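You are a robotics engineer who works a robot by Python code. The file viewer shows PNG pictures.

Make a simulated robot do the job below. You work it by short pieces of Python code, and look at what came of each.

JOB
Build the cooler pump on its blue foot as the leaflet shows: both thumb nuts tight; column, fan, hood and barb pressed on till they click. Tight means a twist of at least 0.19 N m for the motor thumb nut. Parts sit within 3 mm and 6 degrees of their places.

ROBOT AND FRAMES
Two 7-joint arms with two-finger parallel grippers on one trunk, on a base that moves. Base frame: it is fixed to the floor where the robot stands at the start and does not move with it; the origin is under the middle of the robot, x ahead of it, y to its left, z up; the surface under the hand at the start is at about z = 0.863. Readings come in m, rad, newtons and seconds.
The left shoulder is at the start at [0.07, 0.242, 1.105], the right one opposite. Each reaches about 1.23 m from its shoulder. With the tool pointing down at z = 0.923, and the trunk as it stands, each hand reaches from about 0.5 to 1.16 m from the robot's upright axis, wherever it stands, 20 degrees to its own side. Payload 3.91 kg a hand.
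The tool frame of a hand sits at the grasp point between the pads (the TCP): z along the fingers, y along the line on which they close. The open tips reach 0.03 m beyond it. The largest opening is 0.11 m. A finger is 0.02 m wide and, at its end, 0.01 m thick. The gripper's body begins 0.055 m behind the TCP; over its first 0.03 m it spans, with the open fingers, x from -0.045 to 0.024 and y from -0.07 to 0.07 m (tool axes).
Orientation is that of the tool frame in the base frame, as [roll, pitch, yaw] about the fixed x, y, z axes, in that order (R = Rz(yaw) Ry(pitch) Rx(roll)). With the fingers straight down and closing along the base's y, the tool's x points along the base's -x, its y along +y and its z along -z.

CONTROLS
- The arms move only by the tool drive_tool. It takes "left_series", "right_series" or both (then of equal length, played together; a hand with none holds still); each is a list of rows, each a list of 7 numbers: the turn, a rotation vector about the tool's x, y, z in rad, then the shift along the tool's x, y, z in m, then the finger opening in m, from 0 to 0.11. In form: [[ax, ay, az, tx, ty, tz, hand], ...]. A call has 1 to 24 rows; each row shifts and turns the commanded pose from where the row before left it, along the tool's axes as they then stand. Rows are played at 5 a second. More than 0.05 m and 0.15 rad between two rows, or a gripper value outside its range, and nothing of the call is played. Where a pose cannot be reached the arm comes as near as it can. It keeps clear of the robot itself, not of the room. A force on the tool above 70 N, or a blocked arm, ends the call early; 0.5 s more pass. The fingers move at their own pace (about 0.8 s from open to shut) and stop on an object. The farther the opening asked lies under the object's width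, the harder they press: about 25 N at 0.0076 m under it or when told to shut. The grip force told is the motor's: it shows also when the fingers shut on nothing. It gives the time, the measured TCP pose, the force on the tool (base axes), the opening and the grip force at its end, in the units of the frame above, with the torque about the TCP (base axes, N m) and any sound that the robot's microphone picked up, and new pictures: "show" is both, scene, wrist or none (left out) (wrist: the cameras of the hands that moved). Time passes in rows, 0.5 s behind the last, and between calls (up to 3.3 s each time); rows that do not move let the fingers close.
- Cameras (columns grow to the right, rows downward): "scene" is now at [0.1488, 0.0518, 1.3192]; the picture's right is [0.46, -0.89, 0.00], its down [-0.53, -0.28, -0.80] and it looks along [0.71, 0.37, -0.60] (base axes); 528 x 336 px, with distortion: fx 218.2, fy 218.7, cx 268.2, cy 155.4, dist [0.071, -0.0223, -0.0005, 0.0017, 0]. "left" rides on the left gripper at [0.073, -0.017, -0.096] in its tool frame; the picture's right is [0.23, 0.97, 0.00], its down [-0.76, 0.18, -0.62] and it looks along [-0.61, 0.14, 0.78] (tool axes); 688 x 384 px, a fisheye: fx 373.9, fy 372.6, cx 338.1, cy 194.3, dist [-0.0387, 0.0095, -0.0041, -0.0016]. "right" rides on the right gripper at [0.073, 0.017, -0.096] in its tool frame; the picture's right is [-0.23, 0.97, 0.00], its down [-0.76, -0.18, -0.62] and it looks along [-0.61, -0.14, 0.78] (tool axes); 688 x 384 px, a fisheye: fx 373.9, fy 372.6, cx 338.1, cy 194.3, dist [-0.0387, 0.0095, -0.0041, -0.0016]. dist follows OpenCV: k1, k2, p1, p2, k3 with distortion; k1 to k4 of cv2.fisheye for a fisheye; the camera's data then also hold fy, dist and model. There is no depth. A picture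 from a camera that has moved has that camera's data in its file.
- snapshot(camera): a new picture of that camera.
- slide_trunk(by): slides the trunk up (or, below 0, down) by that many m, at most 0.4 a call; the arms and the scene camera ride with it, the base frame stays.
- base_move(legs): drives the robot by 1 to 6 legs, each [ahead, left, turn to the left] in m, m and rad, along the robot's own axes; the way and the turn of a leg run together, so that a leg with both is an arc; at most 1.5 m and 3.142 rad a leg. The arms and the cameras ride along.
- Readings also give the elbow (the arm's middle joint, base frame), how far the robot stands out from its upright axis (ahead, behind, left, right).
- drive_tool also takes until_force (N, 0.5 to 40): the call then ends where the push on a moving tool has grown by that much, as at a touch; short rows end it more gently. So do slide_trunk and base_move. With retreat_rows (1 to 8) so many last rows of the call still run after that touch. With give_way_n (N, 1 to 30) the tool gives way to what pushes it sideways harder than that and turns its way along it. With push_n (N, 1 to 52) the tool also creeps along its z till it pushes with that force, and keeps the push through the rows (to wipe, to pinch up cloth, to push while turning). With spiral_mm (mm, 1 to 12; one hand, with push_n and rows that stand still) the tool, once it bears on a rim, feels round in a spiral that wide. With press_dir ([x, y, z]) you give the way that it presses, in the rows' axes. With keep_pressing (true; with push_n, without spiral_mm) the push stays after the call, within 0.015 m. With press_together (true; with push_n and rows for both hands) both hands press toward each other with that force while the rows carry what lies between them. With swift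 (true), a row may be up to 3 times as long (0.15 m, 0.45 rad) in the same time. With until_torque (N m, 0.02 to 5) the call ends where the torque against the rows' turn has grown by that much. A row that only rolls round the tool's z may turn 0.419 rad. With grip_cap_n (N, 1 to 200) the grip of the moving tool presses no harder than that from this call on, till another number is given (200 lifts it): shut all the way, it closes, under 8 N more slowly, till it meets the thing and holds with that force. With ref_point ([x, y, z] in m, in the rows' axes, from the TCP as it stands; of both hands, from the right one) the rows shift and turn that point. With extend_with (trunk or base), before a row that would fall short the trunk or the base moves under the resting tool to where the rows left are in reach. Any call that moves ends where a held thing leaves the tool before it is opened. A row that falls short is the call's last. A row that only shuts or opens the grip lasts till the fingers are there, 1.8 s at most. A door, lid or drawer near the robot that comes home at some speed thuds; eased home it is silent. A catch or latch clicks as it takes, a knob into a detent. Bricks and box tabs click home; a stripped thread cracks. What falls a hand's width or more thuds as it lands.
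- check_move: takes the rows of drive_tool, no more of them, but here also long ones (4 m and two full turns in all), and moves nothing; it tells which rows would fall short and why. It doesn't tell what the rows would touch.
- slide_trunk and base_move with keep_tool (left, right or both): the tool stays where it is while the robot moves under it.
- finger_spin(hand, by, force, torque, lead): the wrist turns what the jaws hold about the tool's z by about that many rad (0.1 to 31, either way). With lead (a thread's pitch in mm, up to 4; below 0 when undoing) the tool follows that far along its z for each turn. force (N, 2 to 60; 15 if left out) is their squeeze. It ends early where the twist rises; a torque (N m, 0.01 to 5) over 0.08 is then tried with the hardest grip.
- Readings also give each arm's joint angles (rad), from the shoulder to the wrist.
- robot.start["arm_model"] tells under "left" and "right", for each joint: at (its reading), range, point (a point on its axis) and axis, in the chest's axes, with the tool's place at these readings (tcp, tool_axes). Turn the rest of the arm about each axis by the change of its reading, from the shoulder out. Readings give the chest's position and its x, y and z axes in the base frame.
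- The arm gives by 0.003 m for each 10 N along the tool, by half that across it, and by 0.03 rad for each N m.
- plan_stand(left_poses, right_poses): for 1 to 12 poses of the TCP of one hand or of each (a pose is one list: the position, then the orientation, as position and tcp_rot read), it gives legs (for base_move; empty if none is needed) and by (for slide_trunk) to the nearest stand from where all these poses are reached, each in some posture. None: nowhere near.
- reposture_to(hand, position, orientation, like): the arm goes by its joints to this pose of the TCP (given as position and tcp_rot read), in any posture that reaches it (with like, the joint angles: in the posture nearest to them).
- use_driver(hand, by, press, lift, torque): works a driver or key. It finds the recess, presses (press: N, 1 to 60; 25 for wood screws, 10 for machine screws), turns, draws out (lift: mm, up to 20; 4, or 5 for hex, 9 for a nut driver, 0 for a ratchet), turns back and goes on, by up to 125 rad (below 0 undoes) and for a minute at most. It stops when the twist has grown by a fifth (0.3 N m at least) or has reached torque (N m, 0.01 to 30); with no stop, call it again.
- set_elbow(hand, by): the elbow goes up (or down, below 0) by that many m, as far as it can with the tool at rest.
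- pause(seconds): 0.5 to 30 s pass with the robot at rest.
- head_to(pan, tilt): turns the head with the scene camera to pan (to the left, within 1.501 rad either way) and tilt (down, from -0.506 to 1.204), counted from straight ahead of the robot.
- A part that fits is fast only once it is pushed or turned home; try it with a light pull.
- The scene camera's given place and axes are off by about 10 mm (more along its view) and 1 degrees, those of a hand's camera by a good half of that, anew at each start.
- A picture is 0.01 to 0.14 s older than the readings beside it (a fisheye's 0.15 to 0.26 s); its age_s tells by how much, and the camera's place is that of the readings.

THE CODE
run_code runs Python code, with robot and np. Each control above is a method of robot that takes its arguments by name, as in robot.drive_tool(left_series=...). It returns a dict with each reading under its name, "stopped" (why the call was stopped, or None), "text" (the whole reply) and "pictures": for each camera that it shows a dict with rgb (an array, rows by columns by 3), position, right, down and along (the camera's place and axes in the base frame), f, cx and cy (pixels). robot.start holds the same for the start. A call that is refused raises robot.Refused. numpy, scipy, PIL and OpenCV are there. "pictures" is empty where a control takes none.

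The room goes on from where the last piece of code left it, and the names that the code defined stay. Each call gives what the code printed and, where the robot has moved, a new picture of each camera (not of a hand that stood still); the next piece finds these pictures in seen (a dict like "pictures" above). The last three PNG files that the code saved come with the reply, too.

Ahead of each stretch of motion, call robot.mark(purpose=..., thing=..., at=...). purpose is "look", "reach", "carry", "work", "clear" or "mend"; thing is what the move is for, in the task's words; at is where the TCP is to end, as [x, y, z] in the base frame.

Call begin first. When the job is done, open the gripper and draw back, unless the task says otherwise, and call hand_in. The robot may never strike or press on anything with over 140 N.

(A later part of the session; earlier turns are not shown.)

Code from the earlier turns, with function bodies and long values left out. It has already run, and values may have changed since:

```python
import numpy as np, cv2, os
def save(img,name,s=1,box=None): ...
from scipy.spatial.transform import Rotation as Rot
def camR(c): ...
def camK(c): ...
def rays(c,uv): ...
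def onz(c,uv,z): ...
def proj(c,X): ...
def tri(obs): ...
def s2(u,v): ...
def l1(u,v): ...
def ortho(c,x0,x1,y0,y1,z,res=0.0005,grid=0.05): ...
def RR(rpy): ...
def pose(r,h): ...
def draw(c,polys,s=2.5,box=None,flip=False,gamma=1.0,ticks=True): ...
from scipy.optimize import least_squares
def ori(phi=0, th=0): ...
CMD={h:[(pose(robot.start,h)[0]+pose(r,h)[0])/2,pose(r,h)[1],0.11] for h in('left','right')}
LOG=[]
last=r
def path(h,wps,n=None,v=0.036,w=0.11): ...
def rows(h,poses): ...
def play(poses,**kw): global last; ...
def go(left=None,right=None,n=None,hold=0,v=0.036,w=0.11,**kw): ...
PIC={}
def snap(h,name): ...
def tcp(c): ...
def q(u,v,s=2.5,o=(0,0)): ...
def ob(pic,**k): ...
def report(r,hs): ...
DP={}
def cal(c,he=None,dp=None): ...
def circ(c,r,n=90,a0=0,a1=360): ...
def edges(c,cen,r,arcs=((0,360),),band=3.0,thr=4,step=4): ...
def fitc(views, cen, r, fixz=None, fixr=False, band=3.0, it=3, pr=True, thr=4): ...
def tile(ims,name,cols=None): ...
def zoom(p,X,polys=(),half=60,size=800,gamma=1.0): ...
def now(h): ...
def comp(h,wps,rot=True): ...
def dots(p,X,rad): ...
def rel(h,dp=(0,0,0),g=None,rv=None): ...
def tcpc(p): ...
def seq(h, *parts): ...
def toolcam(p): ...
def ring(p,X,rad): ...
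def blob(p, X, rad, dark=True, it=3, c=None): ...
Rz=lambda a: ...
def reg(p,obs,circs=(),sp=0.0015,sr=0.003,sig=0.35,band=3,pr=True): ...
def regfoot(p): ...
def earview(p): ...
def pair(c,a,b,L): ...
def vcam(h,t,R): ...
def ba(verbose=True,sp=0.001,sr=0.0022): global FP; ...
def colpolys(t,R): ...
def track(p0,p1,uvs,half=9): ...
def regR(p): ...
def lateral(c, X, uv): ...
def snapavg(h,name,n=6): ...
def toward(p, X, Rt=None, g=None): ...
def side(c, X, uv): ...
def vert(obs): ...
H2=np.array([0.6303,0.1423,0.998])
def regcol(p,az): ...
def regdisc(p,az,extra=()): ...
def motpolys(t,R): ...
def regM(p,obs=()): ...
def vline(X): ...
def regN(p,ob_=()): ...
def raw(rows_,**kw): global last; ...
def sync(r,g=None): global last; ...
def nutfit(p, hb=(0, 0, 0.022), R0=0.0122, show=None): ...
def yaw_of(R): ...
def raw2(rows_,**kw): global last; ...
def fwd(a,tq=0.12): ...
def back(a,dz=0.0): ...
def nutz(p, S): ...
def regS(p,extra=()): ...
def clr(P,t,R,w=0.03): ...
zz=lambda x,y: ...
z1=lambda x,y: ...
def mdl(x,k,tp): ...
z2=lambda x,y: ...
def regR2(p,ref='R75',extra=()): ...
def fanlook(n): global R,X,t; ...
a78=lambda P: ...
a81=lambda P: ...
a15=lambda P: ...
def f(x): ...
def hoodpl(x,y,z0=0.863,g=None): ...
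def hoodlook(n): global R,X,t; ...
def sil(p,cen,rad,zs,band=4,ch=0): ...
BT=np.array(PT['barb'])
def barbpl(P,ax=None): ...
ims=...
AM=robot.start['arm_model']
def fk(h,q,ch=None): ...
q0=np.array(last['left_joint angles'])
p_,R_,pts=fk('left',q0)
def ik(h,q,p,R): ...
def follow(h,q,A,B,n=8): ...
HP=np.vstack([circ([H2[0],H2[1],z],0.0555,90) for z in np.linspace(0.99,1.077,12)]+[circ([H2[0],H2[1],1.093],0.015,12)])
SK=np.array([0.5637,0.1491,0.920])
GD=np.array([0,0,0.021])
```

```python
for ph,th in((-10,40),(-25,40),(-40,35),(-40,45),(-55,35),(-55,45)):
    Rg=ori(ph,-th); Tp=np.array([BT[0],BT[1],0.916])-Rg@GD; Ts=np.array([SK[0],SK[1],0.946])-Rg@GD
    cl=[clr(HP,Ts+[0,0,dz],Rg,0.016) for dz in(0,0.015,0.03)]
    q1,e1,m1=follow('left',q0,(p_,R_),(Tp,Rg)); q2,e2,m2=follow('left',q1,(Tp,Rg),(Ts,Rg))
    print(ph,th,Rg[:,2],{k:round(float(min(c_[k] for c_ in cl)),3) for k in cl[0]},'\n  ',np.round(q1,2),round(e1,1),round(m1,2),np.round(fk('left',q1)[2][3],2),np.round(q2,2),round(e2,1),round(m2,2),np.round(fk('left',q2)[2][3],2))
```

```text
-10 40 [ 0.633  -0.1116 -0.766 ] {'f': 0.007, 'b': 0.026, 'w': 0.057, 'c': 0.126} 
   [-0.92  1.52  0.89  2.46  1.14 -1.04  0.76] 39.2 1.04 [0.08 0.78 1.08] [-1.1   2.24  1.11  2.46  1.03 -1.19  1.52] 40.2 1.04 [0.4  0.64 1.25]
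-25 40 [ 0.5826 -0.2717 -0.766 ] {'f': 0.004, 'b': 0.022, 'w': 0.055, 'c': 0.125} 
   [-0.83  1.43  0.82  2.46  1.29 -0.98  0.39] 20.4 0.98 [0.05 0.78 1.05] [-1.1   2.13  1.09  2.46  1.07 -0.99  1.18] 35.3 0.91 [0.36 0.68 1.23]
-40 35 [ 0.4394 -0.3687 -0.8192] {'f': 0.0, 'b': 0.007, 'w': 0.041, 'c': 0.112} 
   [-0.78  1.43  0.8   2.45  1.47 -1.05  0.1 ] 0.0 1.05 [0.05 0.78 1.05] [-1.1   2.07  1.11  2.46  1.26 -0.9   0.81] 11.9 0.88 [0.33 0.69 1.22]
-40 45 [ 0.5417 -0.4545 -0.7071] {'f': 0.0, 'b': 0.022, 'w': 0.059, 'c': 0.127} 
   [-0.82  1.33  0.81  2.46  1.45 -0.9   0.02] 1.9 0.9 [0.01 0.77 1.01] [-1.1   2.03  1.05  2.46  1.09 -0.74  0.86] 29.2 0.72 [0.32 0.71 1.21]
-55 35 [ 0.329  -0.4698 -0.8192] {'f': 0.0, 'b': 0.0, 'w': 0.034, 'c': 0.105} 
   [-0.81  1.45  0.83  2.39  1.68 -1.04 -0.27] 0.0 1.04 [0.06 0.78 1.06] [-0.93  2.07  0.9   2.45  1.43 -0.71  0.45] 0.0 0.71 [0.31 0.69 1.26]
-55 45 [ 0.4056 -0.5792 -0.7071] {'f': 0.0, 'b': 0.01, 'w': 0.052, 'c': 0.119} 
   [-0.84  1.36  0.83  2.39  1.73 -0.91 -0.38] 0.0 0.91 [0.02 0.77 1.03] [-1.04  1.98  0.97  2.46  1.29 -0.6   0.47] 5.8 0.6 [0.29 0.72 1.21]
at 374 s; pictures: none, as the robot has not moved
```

```python
qr=np.array(last['right_joint angles']); pr_,Rr_,ptr=fk('right',qr); print(pr_,last['right_position'],AM['right']['range'])
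def clrR(P,t,R,w): return clr(P,t,R@np.diag([1,-1,1]),w)
for pp,ps_,th in((-115,-165,60),(-125,-170,60),(-115,-160,70),(-125,-170,70),(-135,-175,65),(-125,-150,70)):
    Rp,Rs=ori(pp,th),ori(ps_,th); Tp=np.array([BT[0],BT[1],0.915])-Rp@GD; Ts=np.array([SK[0],SK[1],0.945])-Rs@GD
    cl=[clrR(HP,Ts+[0,0,dz],Rs,0.016) for dz in(0,0.015,0.026)]
    q1,e1,m1=follow('right',qr,(pr_,Rr_),(Tp,Rp),14); q2,e2,m2=follow('right',q1,(Tp,Rp),(Ts,Rs))
    print(pp,ps_,th,{k:round(float(min(c_[k] for c_ in cl)),3) for k in cl[0]},'\n  ',np.round(q1,2),round(e1,1),round(m1,2),np.round(fk('right',q1)[2][3],2),np.round(fk('right',q1)[2][5],2),np.round(q2,2),round(e2,1),round(m2,2),np.round(fk('right',q2)[2][3],2),np.round(fk('right',q2)[2][5],2))
for l in LOG:
    if 'right_joint angles' in l[1] and 55<l[1]['time_s']<100: print(l[1]['time_s'],l[1]['right_position'],l[1]['right_joint angles'],l[1]['right_elbow'])
```

```text
[ 0.5081 -0.0099  1.0773] [0.5179, -0.0062, 1.0721] [[-1.15192, 2.96706], [-0.40143, 2.56563], [-2.56563, 2.56563], [0.03491, 2.51327], [-2.86234, 2.86234], [-2.00713, 2.00713], [-3.00197, 3.00197]]
-115 -165 60 {'f': 0.009, 'b': 0.061, 'w': 0.086, 'c': 0.051} 
   [ 1.38  0.1  -1.59  2.07 -2.62  0.98  1.08] 0.0 0.05 [ 0.6  -0.27  1.  ] [0.45 0.21 1.02] [ 1.34  0.26 -1.51  2.34 -2.8   1.85  1.54] 0.0 1.1 [ 0.59 -0.35  0.98] [0.39 0.1  1.05]
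-125 -170 60 {'f': 0.01, 'b': 0.063, 'w': 0.087, 'c': 0.053} 
   [ 1.31  0.06 -1.55  2.08 -2.72  1.2   1.16] 0.0 0.07 [ 0.59 -0.24  0.96] [0.42 0.22 1.02] [ 1.33  0.22 -1.51  2.32 -2.81  1.94  1.58] 0.0 1.3 [ 0.59 -0.33  0.97] [0.38 0.12 1.05]
-115 -160 70 {'f': 0.009, 'b': 0.068, 'w': 0.094, 'c': 0.071} 
   [ 0.95  0.09 -1.31  2.09 -2.81  1.03  0.72] 0.0 0.04 [ 0.51 -0.26  0.79] [0.44 0.19 0.99] [ 2.27 -0.08 -2.26  2.38 -2.66  1.39  2.55] 0.0 1.11 [ 0.49 -0.18  1.43] [0.38 0.08 1.02]
-125 -170 70 {'f': 0.01, 'b': 0.072, 'w': 0.097, 'c': 0.075} 
   [ 1.48  0.06 -1.69  2.09 -2.81  1.08  1.4 ] 20.3 0.07 [ 0.61 -0.25  1.04] [0.42 0.22 1.01] [ 2.37 -0.21 -2.27  2.34 -2.43  1.41  2.69] 0.0 1.11 [ 0.45 -0.11  1.46] [0.37 0.11 1.02]
-135 -175 65 {'f': 0.011, 'b': 0.069, 'w': 0.093, 'c': 0.066} 
   [ 1.9  -0.12 -1.98  2.08 -2.77  1.15  2.  ] 0.0 0.09 [ 0.58 -0.15  1.26] [0.39 0.24 1.  ] [ 1.94  0.07 -1.98  2.31 -2.47  1.73  2.25] 0.0 1.24 [ 0.58 -0.25  1.28] [0.37 0.13 1.03]
-125 -150 70 {'f': 0.007, 'b': 0.062, 'w': 0.09, 'c': 0.066} 
   [ 1.48  0.06 -1.69  2.09 -2.81  1.08  1.4 ] 20.3 0.07 [ 0.61 -0.25  1.04] [0.42 0.22 1.01] [ 2.29 -0.03 -2.3   2.4  -2.81  1.27  2.51] 5.6 1.11 [ 0.49 -0.21  1.43] [0.39 0.06 1.02]
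56.4 [0.61, 0.1307, 1.1096] [1.77, 0.435, -1.459, 2.251, -2.183, 1.396, 1.382] [0.5674, -0.4369, 1.2116]
59.4 [0.6186, 0.1353, 0.9371] [1.559, 0.422, -1.656, 2.262, -2.529, 1.342, 1.464] [0.582, -0.4298, 1.0955]
60.3 [0.616, 0.1331, 0.9326] [1.553, 0.426, -1.658, 2.269, -2.536, 1.344, 1.466] [0.5777, -0.4331, 1.0939]
61.0 [0.6137, 0.1338, 0.9329] [1.553, 0.424, -1.66, 2.269, -2.538, 1.346, 1.47] [0.5781, -0.4289, 1.0916]
62.4 [0.6145, 0.1341, 0.9303] [1.548, 0.424, -1.658, 2.271, -2.541, 1.349, 1.47] [0.577, -0.4317, 1.0888]
64.3 [0.614, 0.1329, 0.9247] [1.536, 0.426, -1.663, 2.269, -2.555, 1.346, 1.468] [0.5803, -0.4312, 1.0848]
64.9 [0.6122, 0.1321, 0.9255] [1.538, 0.424, -1.663, 2.271, -2.553, 1.349, 1.468] [0.5774, -0.4315, 1.0855]
68.2 [0.5185, -0.0035, 1.078] [1.574, 1.014, -1.63, 2.445, -2.496, -0.066, 0.873] [0.3865, -0.6804, 1.1035]
70.5 [0.5186, -0.0035, 1.0779] [1.574, 1.014, -1.63, 2.445, -2.496, -0.066, 0.873] [0.3865, -0.6804, 1.1035]
75.2 [0.5184, -0.0054, 1.0794] [1.571, 1.014, -1.63, 2.445, -2.498, -0.066, 0.871] [0.3865, -0.6804, 1.1035]
76.9 [0.5183, -0.0054, 1.0794] [1.571, 1.014, -1.63, 2.445, -2.498, -0.066, 0.871] [0.3865, -0.6804, 1.1035]
80.6 [0.5183, -0.0054, 1.0794] [1.573, 1.014, -1.63, 2.445, -2.498, -0.066, 0.873] [0.3865, -0.6804, 1.1035]
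82.5 [0.5183, -0.0055, 1.0794] [1.571, 1.014, -1.628, 2.445, -2.498, -0.066, 0.871] [0.3865, -0.6804, 1.1035]
84.5 [0.5184, -0.0057, 1.0794] [1.571, 1.014, -1.628, 2.447, -2.498, -0.065, 0.871] [0.3865, -0.6804, 1.1035]
85.3 [0.518, -0.0055, 1.0794] [1.571, 1.014, -1.63, 2.443, -2.498, -0.068, 0.871] [0.3865, -0.6804, 1.1035]
86.4 [0.5184, -0.0059, 1.0795] [1.571, 1.014, -1.628, 2.445, -2.498, -0.065, 0.871] [0.3865, -0.6804, 1.1035]
89.0 [0.5187, -0.0055, 1.0792] [1.569, 1.014, -1.63, 2.445, -2.498, -0.066, 0.871] [0.3865, -0.6804, 1.1035]
93.0 [0.5181, -0.0022, 1.0794] [1.574, 1.016, -1.634, 2.442, -2.498, -0.072, 0.873] [0.3865, -0.6804, 1.1035]
95.4 [0.5182, -0.0022, 1.0793] [1.574, 1.016, -1.635, 2.442, -2.498, -0.072, 0.873] [0.3893, -0.6823, 1.1058]
at 374 s; pictures: none, as the robot has not moved
```

```python
Rnow=CMD['left'][1]; pn=CMD['left'][0]
for yp,ys,th in((-55,-55,50),(-60,-62,52),(-60,-68,55),(-60,-72,58)):
    Rp,Rs=ori(yp,-th),ori(ys,-th); Tp=np.array([BT[0],BT[1],0.915])-Rp@GD; Ts=np.array([SK[0],SK[1],0.945])-Rs@GD
    cl=[clr(HP,Ts+[0,0,dz],Rs,w) for dz,w in((0,0.028),(0.012,0.016),(0.023,0.016))]
    ps=[(pn+[0,0,0.03],Rnow,0.04),(np.array([0.55,0.33,1.11]),ori(yp,-th*0.35),0.04),(np.array([0.50,0.42,1.02]),ori(yp,-th*0.75),0.04),(Tp-Rp[:,2]*0.04,Rp,0.03),(Tp,Rp,0.03),(Tp+[0,0,0.04],Rp,0.02),((Tp+Ts)/2+[-0.01,0,0.04],ori((yp+ys)/2,-th),0.02),(Ts+[-0.015,0.02,0.025],Rs,0.02),(Ts+[0,0,0.023],Rs,0.02),(Ts-[0,0,0.012],Rs,0.02),(Ts-Rs[:,2]*0.04,Rs,0.03)]
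    print(yp,ys,th,{k:round(float(min(c_[k] for c_ in cl)),3) for k in cl[0]},'wrist-shoulder',np.round(np.linalg.norm(Ts-Rs[:,2]*0.19-fk('left',q0)[2][1]),3),robot.check_move(left_series=rows('left',ps))['text'])
    q1,e1,m1=follow('left',q0,(p_,R_),(Tp,Rp)); q2,e2,m2=follow('left',q1,(Tp,Rp),(Ts,Rs))
    print('  ',np.round(q1,2),round(e1,1),round(m1,2),np.round(fk('left',q1)[2][3],2),np.round(q2,2),round(e2,1),round(m2,2),np.round(fk('left',q2)[2][3],2))
for l in LOG:
    if 'right_joint angles' in l[1] and 40<l[1]['time_s']<56: print(l[1]['time_s'],l[1]['right_position'],l[1]['right_joint angles'],l[1]['right_elbow'])
print(robot.start['left_elbow'])
```

```text
-55 -55 50 {'f': 0.002, 'b': 0.018, 'w': 0.06, 'c': 0.122} wrist-shoulder 0.404 left hand would fall short: row 8, 11 (row 8: joint 4 at its end (1 is at the shoulder); short by 0.047 m and 0.0 rad; the last pose is in reach with the trunk moved by -0.1 m; with extend_with the robot looks for a place from which the rows are in reach)
   [-0.85  1.32  0.82  2.39  1.78 -0.84 -0.46] 0.0 0.84 [0.01 0.77 1.01] [-1.1   1.94  1.    2.46  1.23 -0.53  0.47] 10.0 0.52 [0.28 0.73 1.19]
-60 -62 52 {'f': 0.001, 'b': 0.014, 'w': 0.058, 'c': 0.119} wrist-shoulder 0.421 every row is in reach
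   [-0.86  1.33  0.82  2.35  1.9  -0.84 -0.62] 0.0 0.84 [0.01 0.77 1.02] [-0.98  1.95  0.84  2.46  1.37 -0.4   0.26] 0.0 0.4 [0.27 0.73 1.21]
-60 -68 55 {'f': 0.0, 'b': 0.012, 'w': 0.058, 'c': 0.116} wrist-shoulder 0.437 every row is in reach
   [-0.86  1.31  0.8   2.35  1.94 -0.8  -0.67] 0.0 0.8 [0.   0.77 1.01] [-0.92  1.96  0.75  2.42  1.7  -0.3  -0.14] 0.0 0.3 [0.27 0.73 1.22]
-60 -72 58 {'f': 0.0, 'b': 0.012, 'w': 0.058, 'c': 0.114} wrist-shoulder 0.449 every row is in reach
   [-0.85  1.29  0.79  2.34  1.99 -0.77 -0.73] 0.0 0.77 [-0.01  0.76  1.  ] [-0.94  1.95  0.76  2.4   2.02 -0.28 -0.52] 0.0 0.28 [0.27 0.73 1.21]
41.1 [0.5827, -0.0424, 0.9067] [1.361, 0.927, -1.48, 2.206, -1.236, 0.829, -0.663] [0.4183, -0.65, 1.0356]
43.3 [0.5812, -0.0423, 0.8902] [1.333, 0.927, -1.484, 2.199, -1.243, 0.817, -0.684] [0.4171, -0.6556, 1.0239]
45.6 [0.5828, -0.0433, 0.891] [1.33, 0.929, -1.478, 2.199, -1.237, 0.815, -0.689] [0.4134, -0.6534, 1.0238]
47.0 [0.582, -0.0298, 0.8966] [1.339, 0.906, -1.48, 2.203, -1.258, 0.812, -0.653] [0.4214, -0.6438, 1.0252]
48.5 [0.5779, -0.0288, 0.8889] [1.33, 0.902, -1.485, 2.201, -1.271, 0.805, -0.653] [0.4266, -0.6429, 1.0196]
50.5 [0.5816, -0.0294, 0.8892] [1.328, 0.902, -1.484, 2.199, -1.267, 0.805, -0.658] [0.4218, -0.6445, 1.0214]
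52.0 [0.5795, -0.0282, 0.9148] [1.354, 0.904, -1.459, 2.21, -1.246, 0.827, -0.634] [0.4245, -0.6425, 1.0312]
[0.0721, 0.7696, 1.2376]
at 374 s; pictures: scene
```

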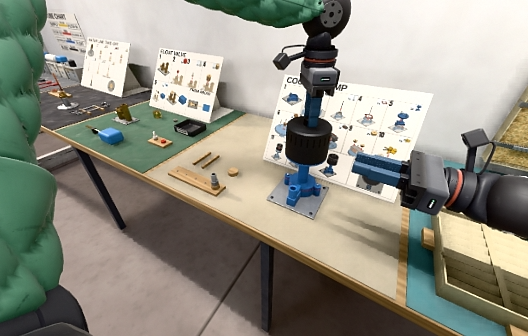

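```python
DZ=np.array([0,0,0.22]); TH=40
Rp,Rs=ori(-35,-TH),ori(-18,-TH); Tp=np.array([BT[0],BT[1],0.9165])-Rp@GD; Ts=np.array([SK[0],SK[1],0.9465])-Rs@GD
cl=[clr(HP,Ts+[0,0,dz],Rs,w) for dz,w in((0,0.030),(0.012,0.016),(0.026,0.016))]; print({k:round(float(min(c_[k] for c_ in cl)),3) for k in cl[0]})
Pg=Tp-Rp[:,2]*0.042
ps=[(pn+[0,0,0.03],Rnow,0.04),(np.array([0.56,0.29,1.165]),ori(-48,-20),0.04)]+[(p+DZ,R_,g) for p,R_,g in[(Pg,Rp,0.03),(Tp,Rp,0.03),(Tp+[0,0,0.04],Rp,0.02),((Tp+Ts)/2+[-0.015,0,0.04],ori(-26,-TH),0.02),(Ts+[-0.02,0.02,0.03],Rs,0.02),(Ts+[0,0,0.026],Rs,0.02),(Ts-[0,0,0.012],Rs,0.02),(Ts-Rs[:,2]*0.05,Rs,0.03)]]
print(Pg+DZ,robot.check_move(left_series=rows('left',ps))['text'])
q=q0; A=(p_,ori(-60,0))
for p,R_,g in ps:
    q,e,m=follow('left',q,A,(p,R_),4); A=(p,R_); print(np.round(q,2),round(e,1),np.round(fk('left',q)[2][3]-DZ,2))
q,e,m=follow('right',qr,(pr_,Rr_),(pr_+DZ,Rr_),8); print('right',np.round(q,2),e,np.round(fk('right',q)[2][3]-DZ,2))
print(robot.check_move(right_series=rows('right',[(CMD['right'][0]+DZ,CMD['right'][1],0.026)]))['text'])
c=cal('S96'); print([np.round(onz(c,uv,z),2) for uv in((433,215),(445,295),(527,330)) for z in(0.90,0.93)])
save(draw(c,(),s=3,gamma=0.9),'s.png')
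```

```text
{'f': 0.008, 'b': 0.024, 'w': 0.056, 'c': 0.126}
[0.4917 0.3967 1.1848] every row is in reach
[-0.74  2.43  1.03  2.02  2.15 -1.39  0.04] 0.0 [0.37 0.56 1.19]
[-0.58  1.94  1.    2.25  2.01 -1.32  0.13] 0.0 [0.21 0.73 1.06]
[-0.45  1.5   1.09  2.38  1.85 -1.36  0.23] 0.0 [0.08 0.78 0.87]
[-0.5   1.53  1.03  2.39  1.78 -1.27  0.25] 0.0 [0.09 0.78 0.88]
[-0.46  1.57  1.07  2.35  1.85 -1.31  0.25] 0.0 [0.1  0.78 0.9 ]
[-0.47  1.84  1.07  2.44  1.74 -1.18  0.72] 0.0 [0.17 0.75 1.03]
[-0.5   2.12  1.1   2.43  1.65 -1.13  1.11] 0.0 [0.23 0.68 1.15]
[-0.54  2.18  1.09  2.4   1.62 -1.1   1.14] 0.0 [0.26 0.66 1.16]
[-0.58  2.18  1.06  2.45  1.53 -1.07  1.2 ] 0.0 [0.27 0.66 1.15]
[-0.49  2.14  1.12  2.44  1.67 -1.14  1.13] 0.0 [0.23 0.67 1.16]
right [ 2.25  0.97 -1.84  2.36 -2.37 -0.17  1.26] 0.0012400964984219118 [ 0.34 -0.68  1.08]
every row is in reach
[array([ 0.64, -0.17,  0.9 ]), array([ 0.6 , -0.16,  0.93]), array([ 0.44, -0.16,  0.9 ]), array([ 0.42, -0.15,  0.93]), array([ 0.43, -0.27,  0.9 ]), array([ 0.41, -0.24,  0.93])]
at 374 s; pictures: scene, s.png
```

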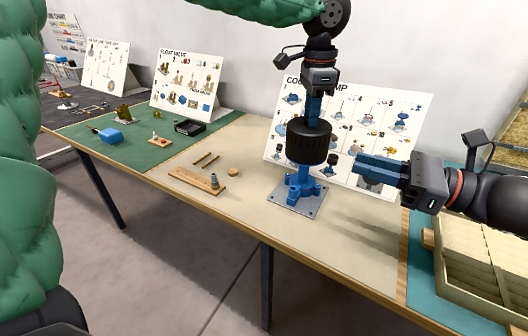

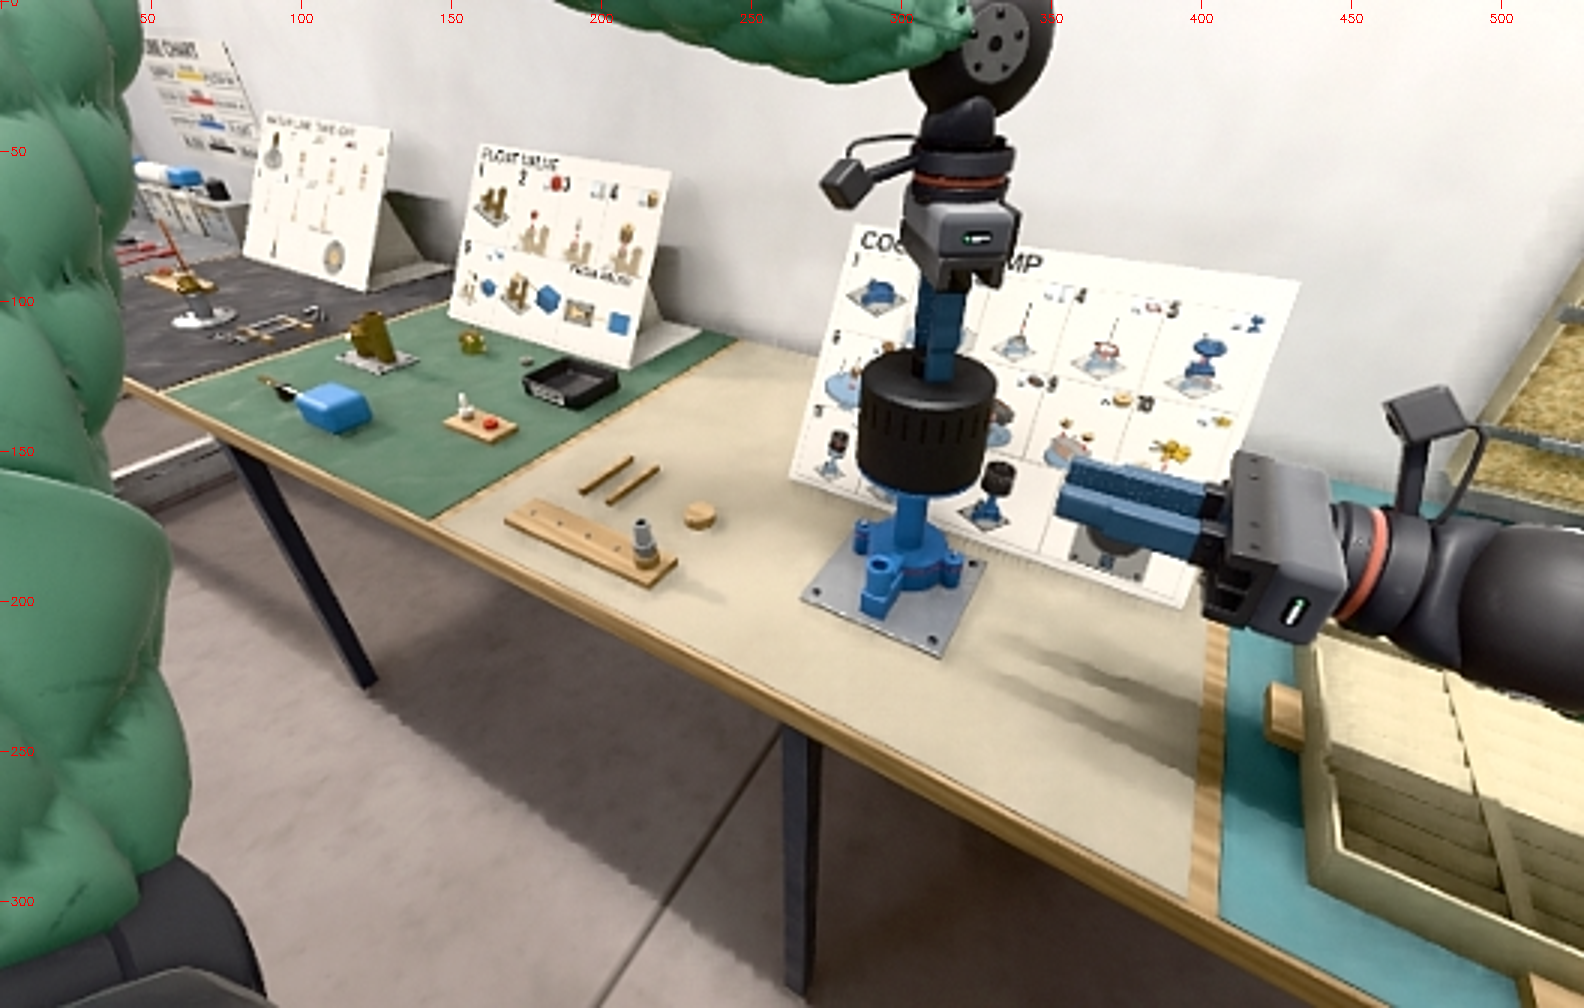

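```python
c=cal('R94'); print([np.round(onz(c,uv,0.0),2) for uv in((75,268),(20,290),(110,175),(150,190))])
pl_=[np.array([[0.08,0.78,z] for z in np.linspace(0,0.87,15)]),circ([0.08,0.78,0.87],0.12),circ([0.08,0.78,0.0],0.15)]
S0=[p for p in PIC if PIC[p]['hand']=='scene']; print(S0)
tile([draw(c,pl_,s=2,gamma=0.7),draw(cal('L67'),pl_,s=2,gamma=0.7)],'a.png')
```

```text
[array([-1.33,  1.27,  0.  ]), array([-1.97,  1.16,  0.  ]), array([-1.55,  2.42,  0.  ]), array([-0.91,  1.94,  0.  ])]
['S2', 'S3', 'S30', 'S32', 'S33', 'S75', 'S94', 'S95', 'S96']
at 374 s; pictures: none, as the robot has not moved
```

View /workdir/runs/start0/a.png

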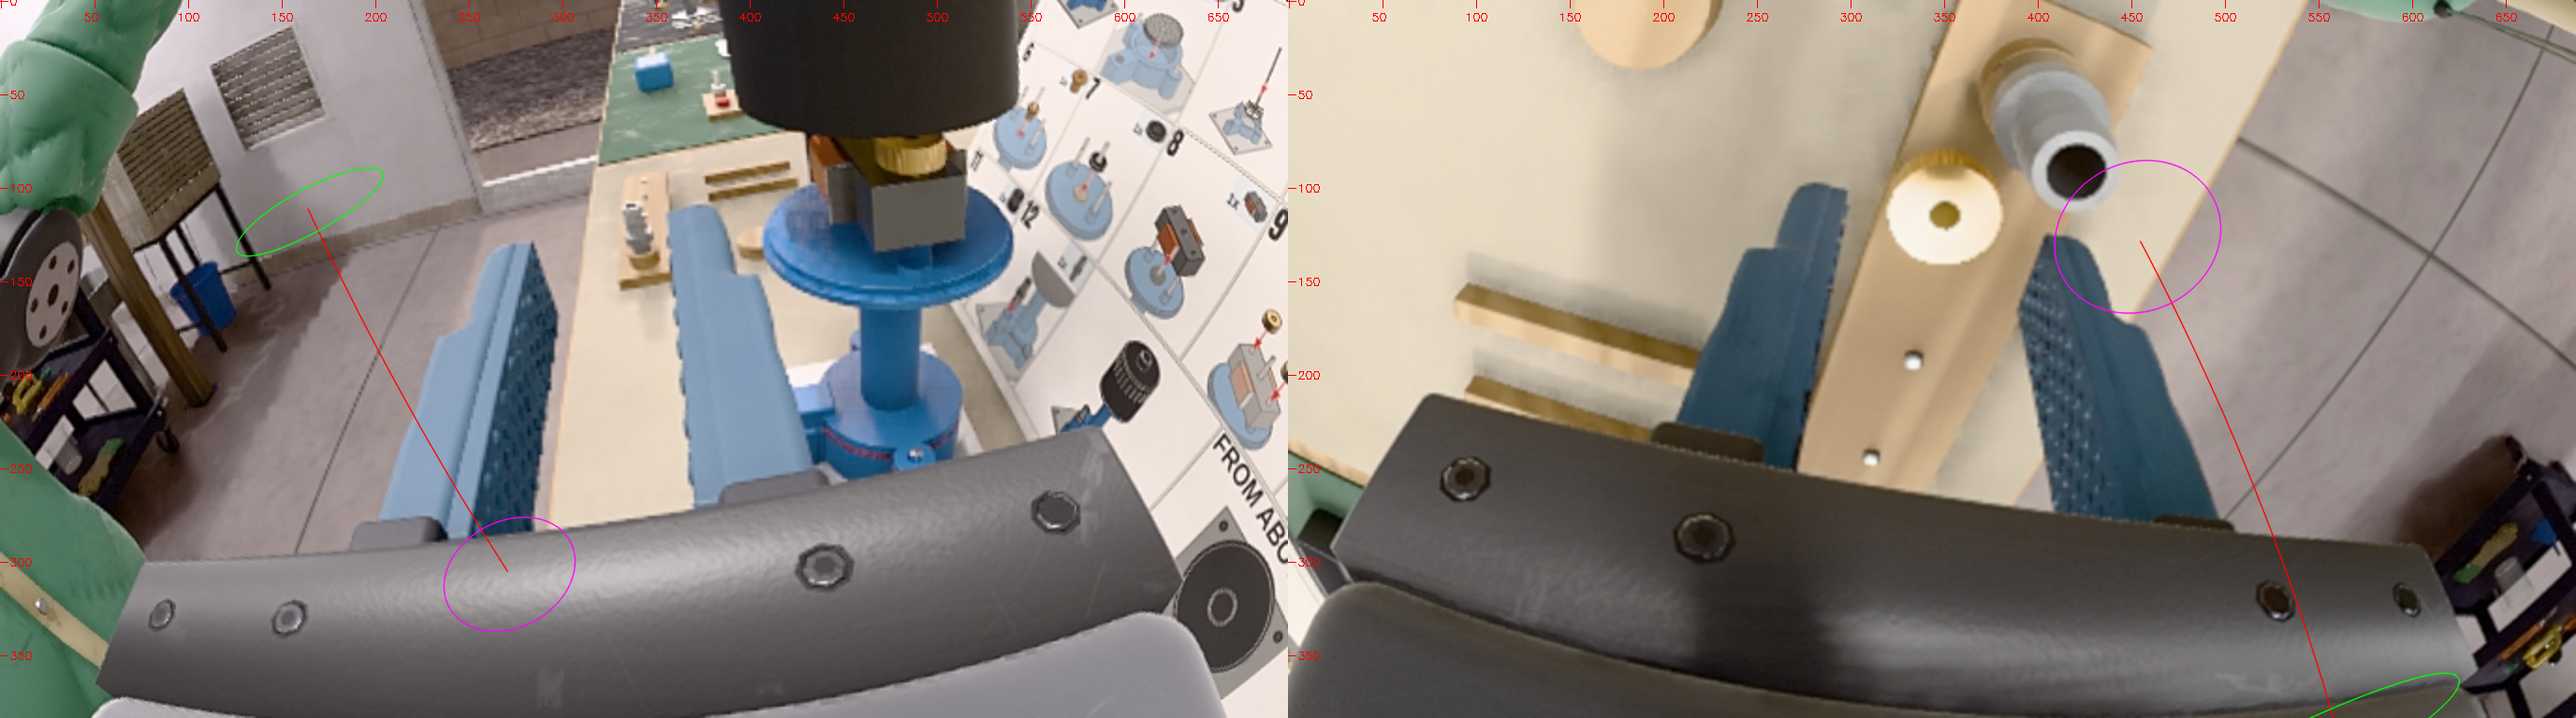

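```python
robot.mark(purpose='clear',thing='hood',at=[0.631,0.142,1.14])
r=play(seq('left',('g',0.042),('m',[rel('left',(0,0,0.028),0.042)],3)))
print(r.get('heard'))
robot.mark(purpose='reach',thing='barb',at=[float(v) for v in Tp])
W=comp('left',[((0.56,0.29,1.17),ori(-48,-20),0.036),(Pg+DZ+[0,0,0.004],Rp,0.030)])
ps=path('left',W,12)
r=play({'left':ps,'right':path('right',[(None,None,0.075)],12)})
r=robot.slide_trunk(by=-0.12,keep_tool='right'); sync(r); CMD['right'][0],CMD['right'][1]=pose(r,'right'); print(r['chest position'],r['right_position'],r['right_elbow'],r['right_joint angles'])
```

```text
left p [0.6299 0.1428 1.1404] dp(mm) [-1.1  0.9 -0.2] dR(mrad) [-1.  1.  0.] F [0.1, -0.8, -0.9] T [-0.04, 0.01, -0.02] w 0.0416 g 0.0 elb [0.3686, 0.5678, 1.4102]
None
left p [0.491  0.3985 1.1859] dp(mm) [-1.   0.3 -2.6] dR(mrad) [-4. -5.  0.] F [-0.3, -0.5, 0.0] T [-0.03, 0.0, 0.02] w 0.0301 g 0.0 elb [0.0857, 0.7831, 1.0887]
right p [ 0.5185 -0.0019  1.0711] dp(mm) [-0.6  2.9 -1.9] dR(mrad) [-0. -0.  1.] F [-0.7, 1.3, 0.6] T [-0.02, -0.02, 0.05] w 0.0739 g 0.0 elb [0.3857, -0.6833, 1.0957]
left p [0.4915 0.3992 1.068 ] dp(mm) [0. 0. 0.] dR(mrad) [0. 0. 0.] F [-0.2, 0.2, -0.3] T [-0.01, 0.03, 0.0] w 0.0301 g 0.0 elb [0.0856, 0.7816, 0.9674]
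   yaw -34.9 z axis [ 0.5307 -0.3705 -0.7623] None t 381.3
[0.0059, 0.0008, 0.9797] [0.5187, -0.002, 1.0714] [0.3737, -0.6783, 1.0894] [1.932, 1.004, -1.726, 2.419, -2.405, -0.101, 1.066]
at 381 s; pictures: scene, right, left
```

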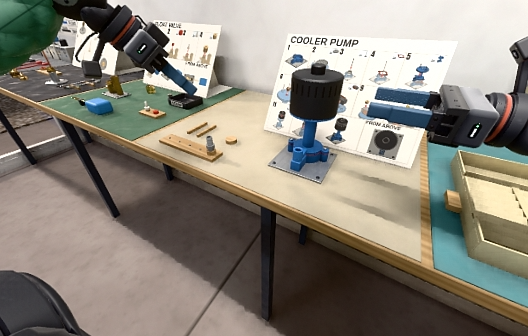

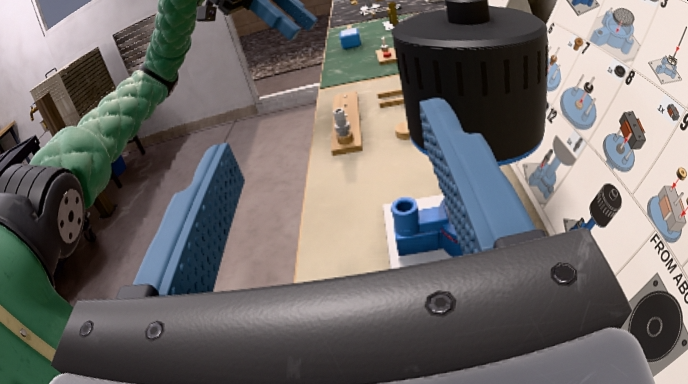

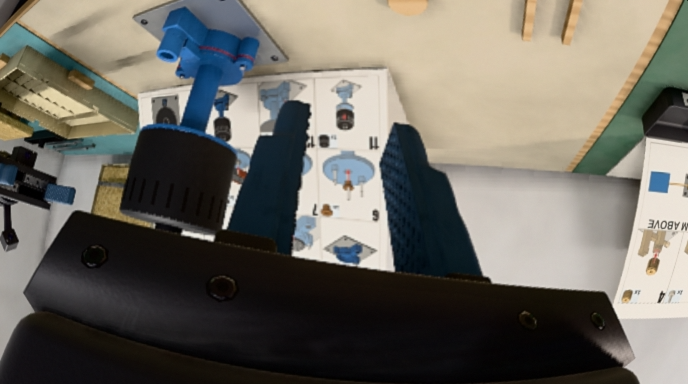

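```python
snap('left','L98'); snap('scene','S98')
r=robot.slide_trunk(by=-0.10,keep_tool='right'); sync(r); CMD['right'][0],CMD['right'][1]=pose(r,'right'); print(r['chest position'],r['right_position'],r['right_elbow'],r['right_joint angles'],r['left_joint angles'])
snap('left','L99'); snap('right','R99'); snap('scene','S99'); regR2('R99',ref='R97')
t,R=tcp(PIC['L99']); print(t,Pg)
tile([draw(cal('L99'),barbpl(BT),s=5,box=(250,0,450,160),gamma=0.8),zoom('R99',BT,barbpl(BT),half=50,size=800,gamma=0.8)],'l.png')
```

```text
left p [0.4916 0.3986 0.9663] dp(mm) [0. 0. 0.] dR(mrad) [0. 0. 0.] F [0.3, 0.9, 0.8] T [-0.03, 0.03, 0.0] w 0.0301 g 0.1 elb [0.0842, 0.7846, 0.8676]
   yaw -34.9 z axis [ 0.5295 -0.3697 -0.7636] None t 383.5
[0.006, 0.0008, 0.8797] [0.5186, -0.0021, 1.0715] [0.3378, -0.6692, 1.08] [2.248, 0.972, -1.85, 2.351, -2.374, -0.176, 1.26] [-0.415, 1.504, 1.073, 2.389, 1.859, -1.368, 0.253]
reg R99 [ 1.2  1.2  0.2 -0.7 -1.3 -0.4] [ 0.2  0.1 -0.1  0.3 -0.2 -0.1  0.2 -0.  -0.1 -0.   0.  -0.3  0.2 -0.  -0.1  0.1] [] 
[0.4913 0.3972 0.9676] [0.4917 0.3967 0.9648]
at 384 s; pictures: scene, left, l.png
```

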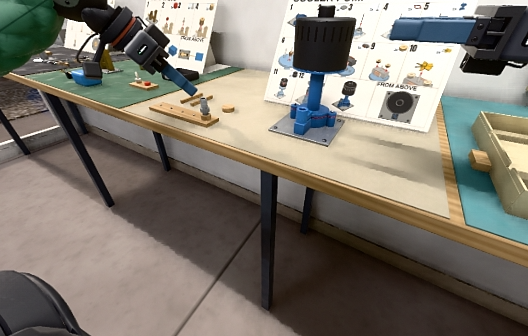

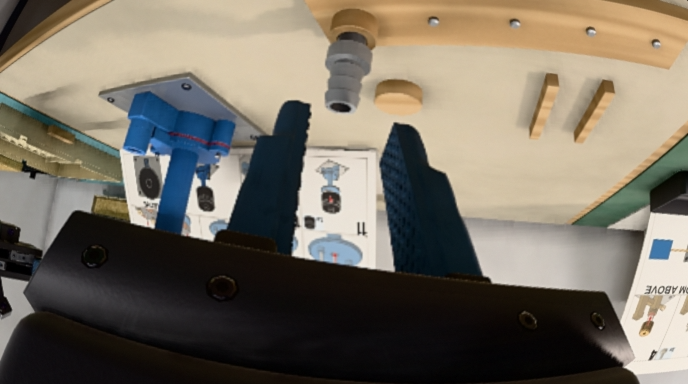

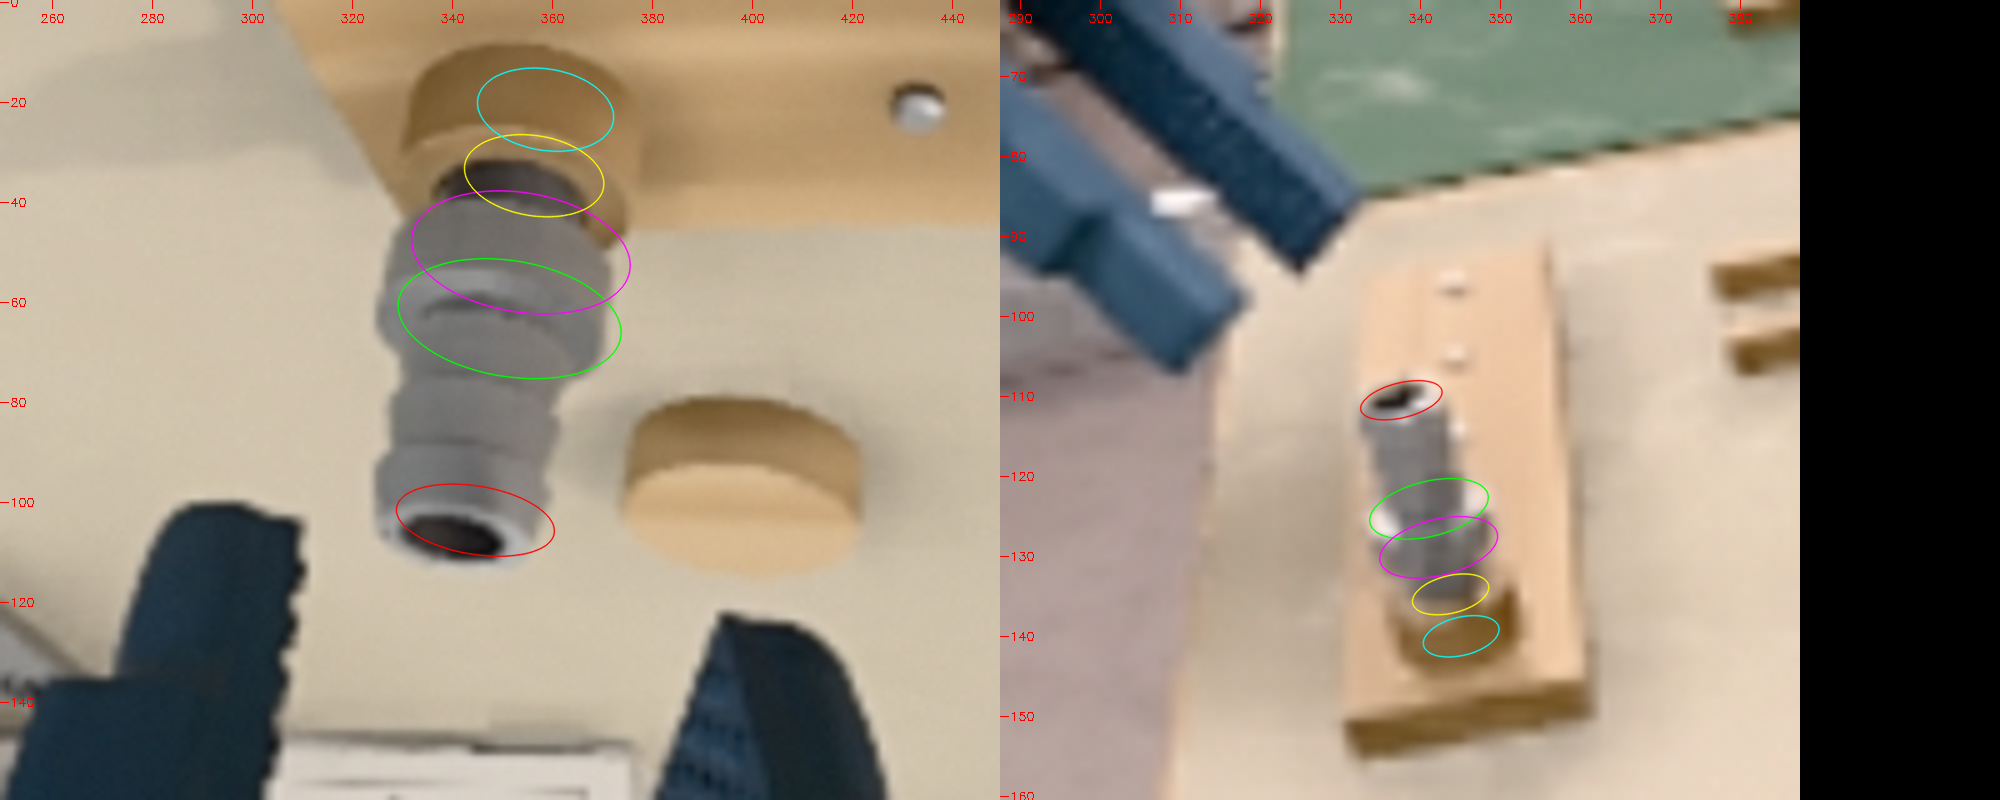

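```python
B=np.ravel(onz(cal('L99'),(340.2,107.0),0.9227)); print(B-BT)
T=B-[0,0,0.0055]-Rp@GD; print(T,Tp)
rv=Rot.from_matrix(Rp@R.T).as_rotvec()*0.7
r=play(seq('left',('m',[rel('left',T-t-Rp[:,2]*0.022,0.028,rv),rel('left',T-t,0.028,rv)],8),('h',1)),until_force=4)
snap('left','L100'); snap('right','R100'); regR2('R100',ref='R99')
t,R=tcp(PIC['L100']); print(t,R.T@(B-t))
ply=barbpl(B)+[[t+R@GD]]
tile([draw(cal('L100'),ply,s=4.5,box=(250,20,450,200),gamma=0.8),zoom('R100',BT,ply,half=50,size=810,gamma=0.8)],'l.png')
```

```text
[ 0.0004 -0.0022  0.0013]
[0.5143 0.3791 0.9333] [0.5138 0.3812 0.9326]
left p [0.514  0.3799 0.9318] dp(mm) [-0.6 -0.6 -0.1] dR(mrad) [ 1.  2. -0.] F [1.7, 1.0, 0.1] T [-0.02, 0.0, 0.0] w 0.027 g 0.0 elb [0.0941, 0.7831, 0.8843]
reg R100 [ 0.8  0.3  0.2 -0.3 -0.7 -1.2] [ 0.4  0.2 -0.3 -0.7  0.2  0.1 -0.   0.2 -0.1  0.1 -0.1 -0.   0.   0.1 -0.1 -0.5  0.1  0.  -0.1  0.1] [] 
[0.5139 0.3779 0.9338] [-0.003   0.0011  0.0169]
at 386 s; pictures: scene, right, left, l.png
```

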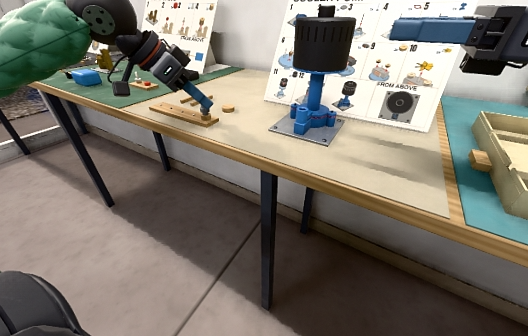

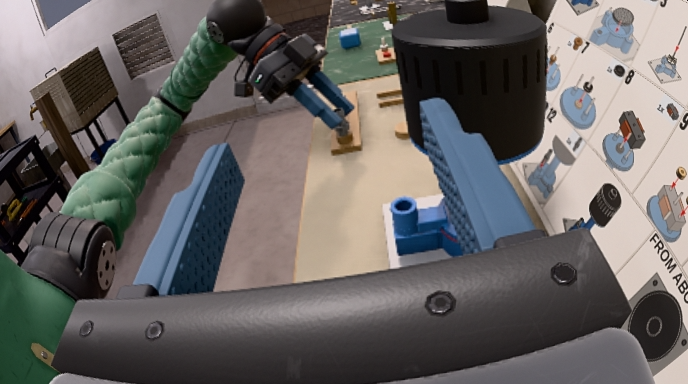

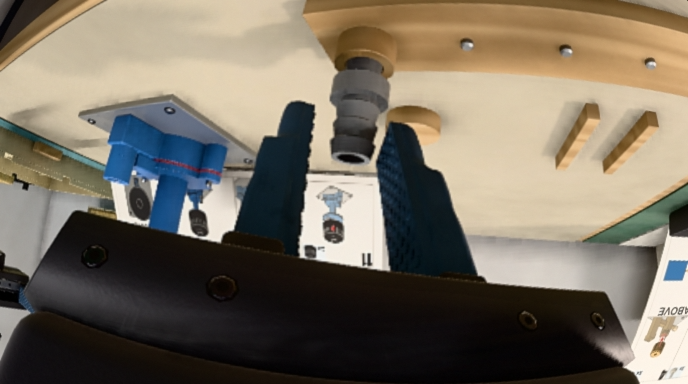

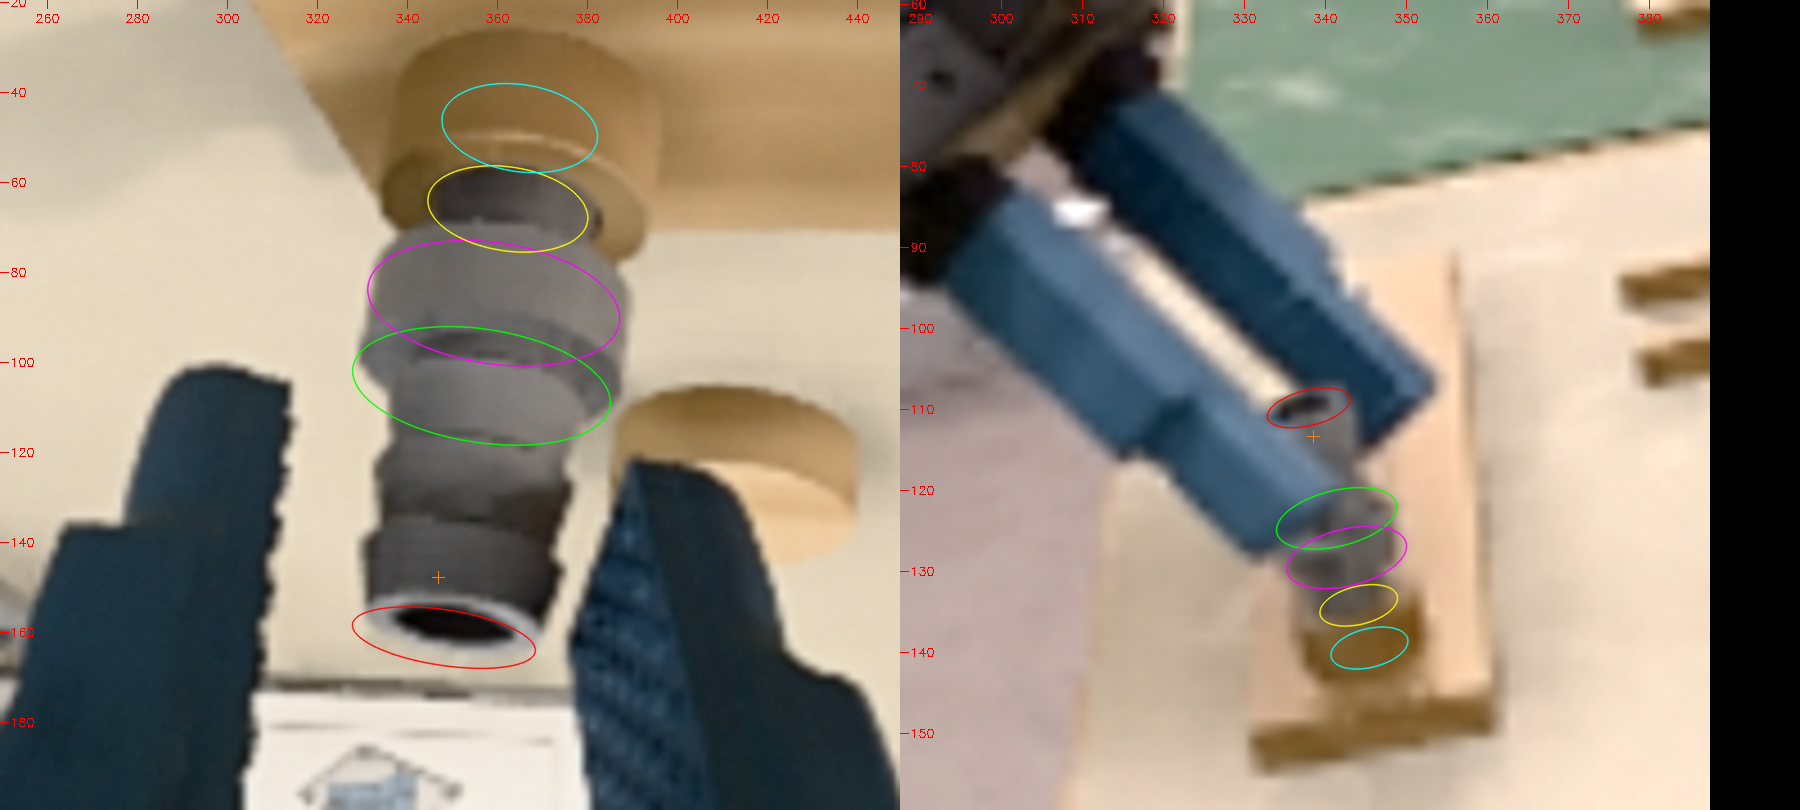

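```python
r=play(seq('left',('m',[rel('left',R[:,1]*0.0018+[0,0,-0.0007],0.023)],2),('h',1),('g',0.006),('h',1)))
snap('left','L101'); snap('right','R101'); regR2('R101',ref='R99')
t,R=tcp(PIC['L101']); print(t,R.T@(B-t),R.T@[0,0,-1],r['left_tcp_rot'])
ply=barbpl(B)+[[t+R@GD]]
tile([draw(cal('L101'),(),s=6,box=(290,20,420,180),gamma=0.8),zoom('R101',BT,ply[:1],half=40,size=960,gamma=0.8)],'l.png')
```

```text
left p [0.5156 0.3819 0.9319] dp(mm) [ 0.  -0.   0.7] dR(mrad) [-3.  6.  1.] F [-0.9, -3.0, 0.6] T [-0.11, 0.05, -0.04] w 0.0142 g 20.9 elb [0.0946, 0.7836, 0.884]
   stopped: None {'left_mean force': [-0.78, -1.41, 0.37], 'right_mean force': [0.2, 0.07, -0.12]}
reg R101 [ 0.9  0.2  0.1 -0.3 -0.8 -1. ] [ 0.3  0.1 -0.5 -0.4  0.2  0.  -0.   0.1 -0.   0.1 -0.1 -0.   0.2  0.2 -0.1 -0.6  0.1  0.2 -0.1 -0. ] [] 
[0.5154 0.3794 0.932 ] [-0.0038 -0.0009  0.0153] [0.6407 0.0034 0.7678] [-3.135, 0.694, 2.537]
at 387 s; pictures: scene, left, l.png
```

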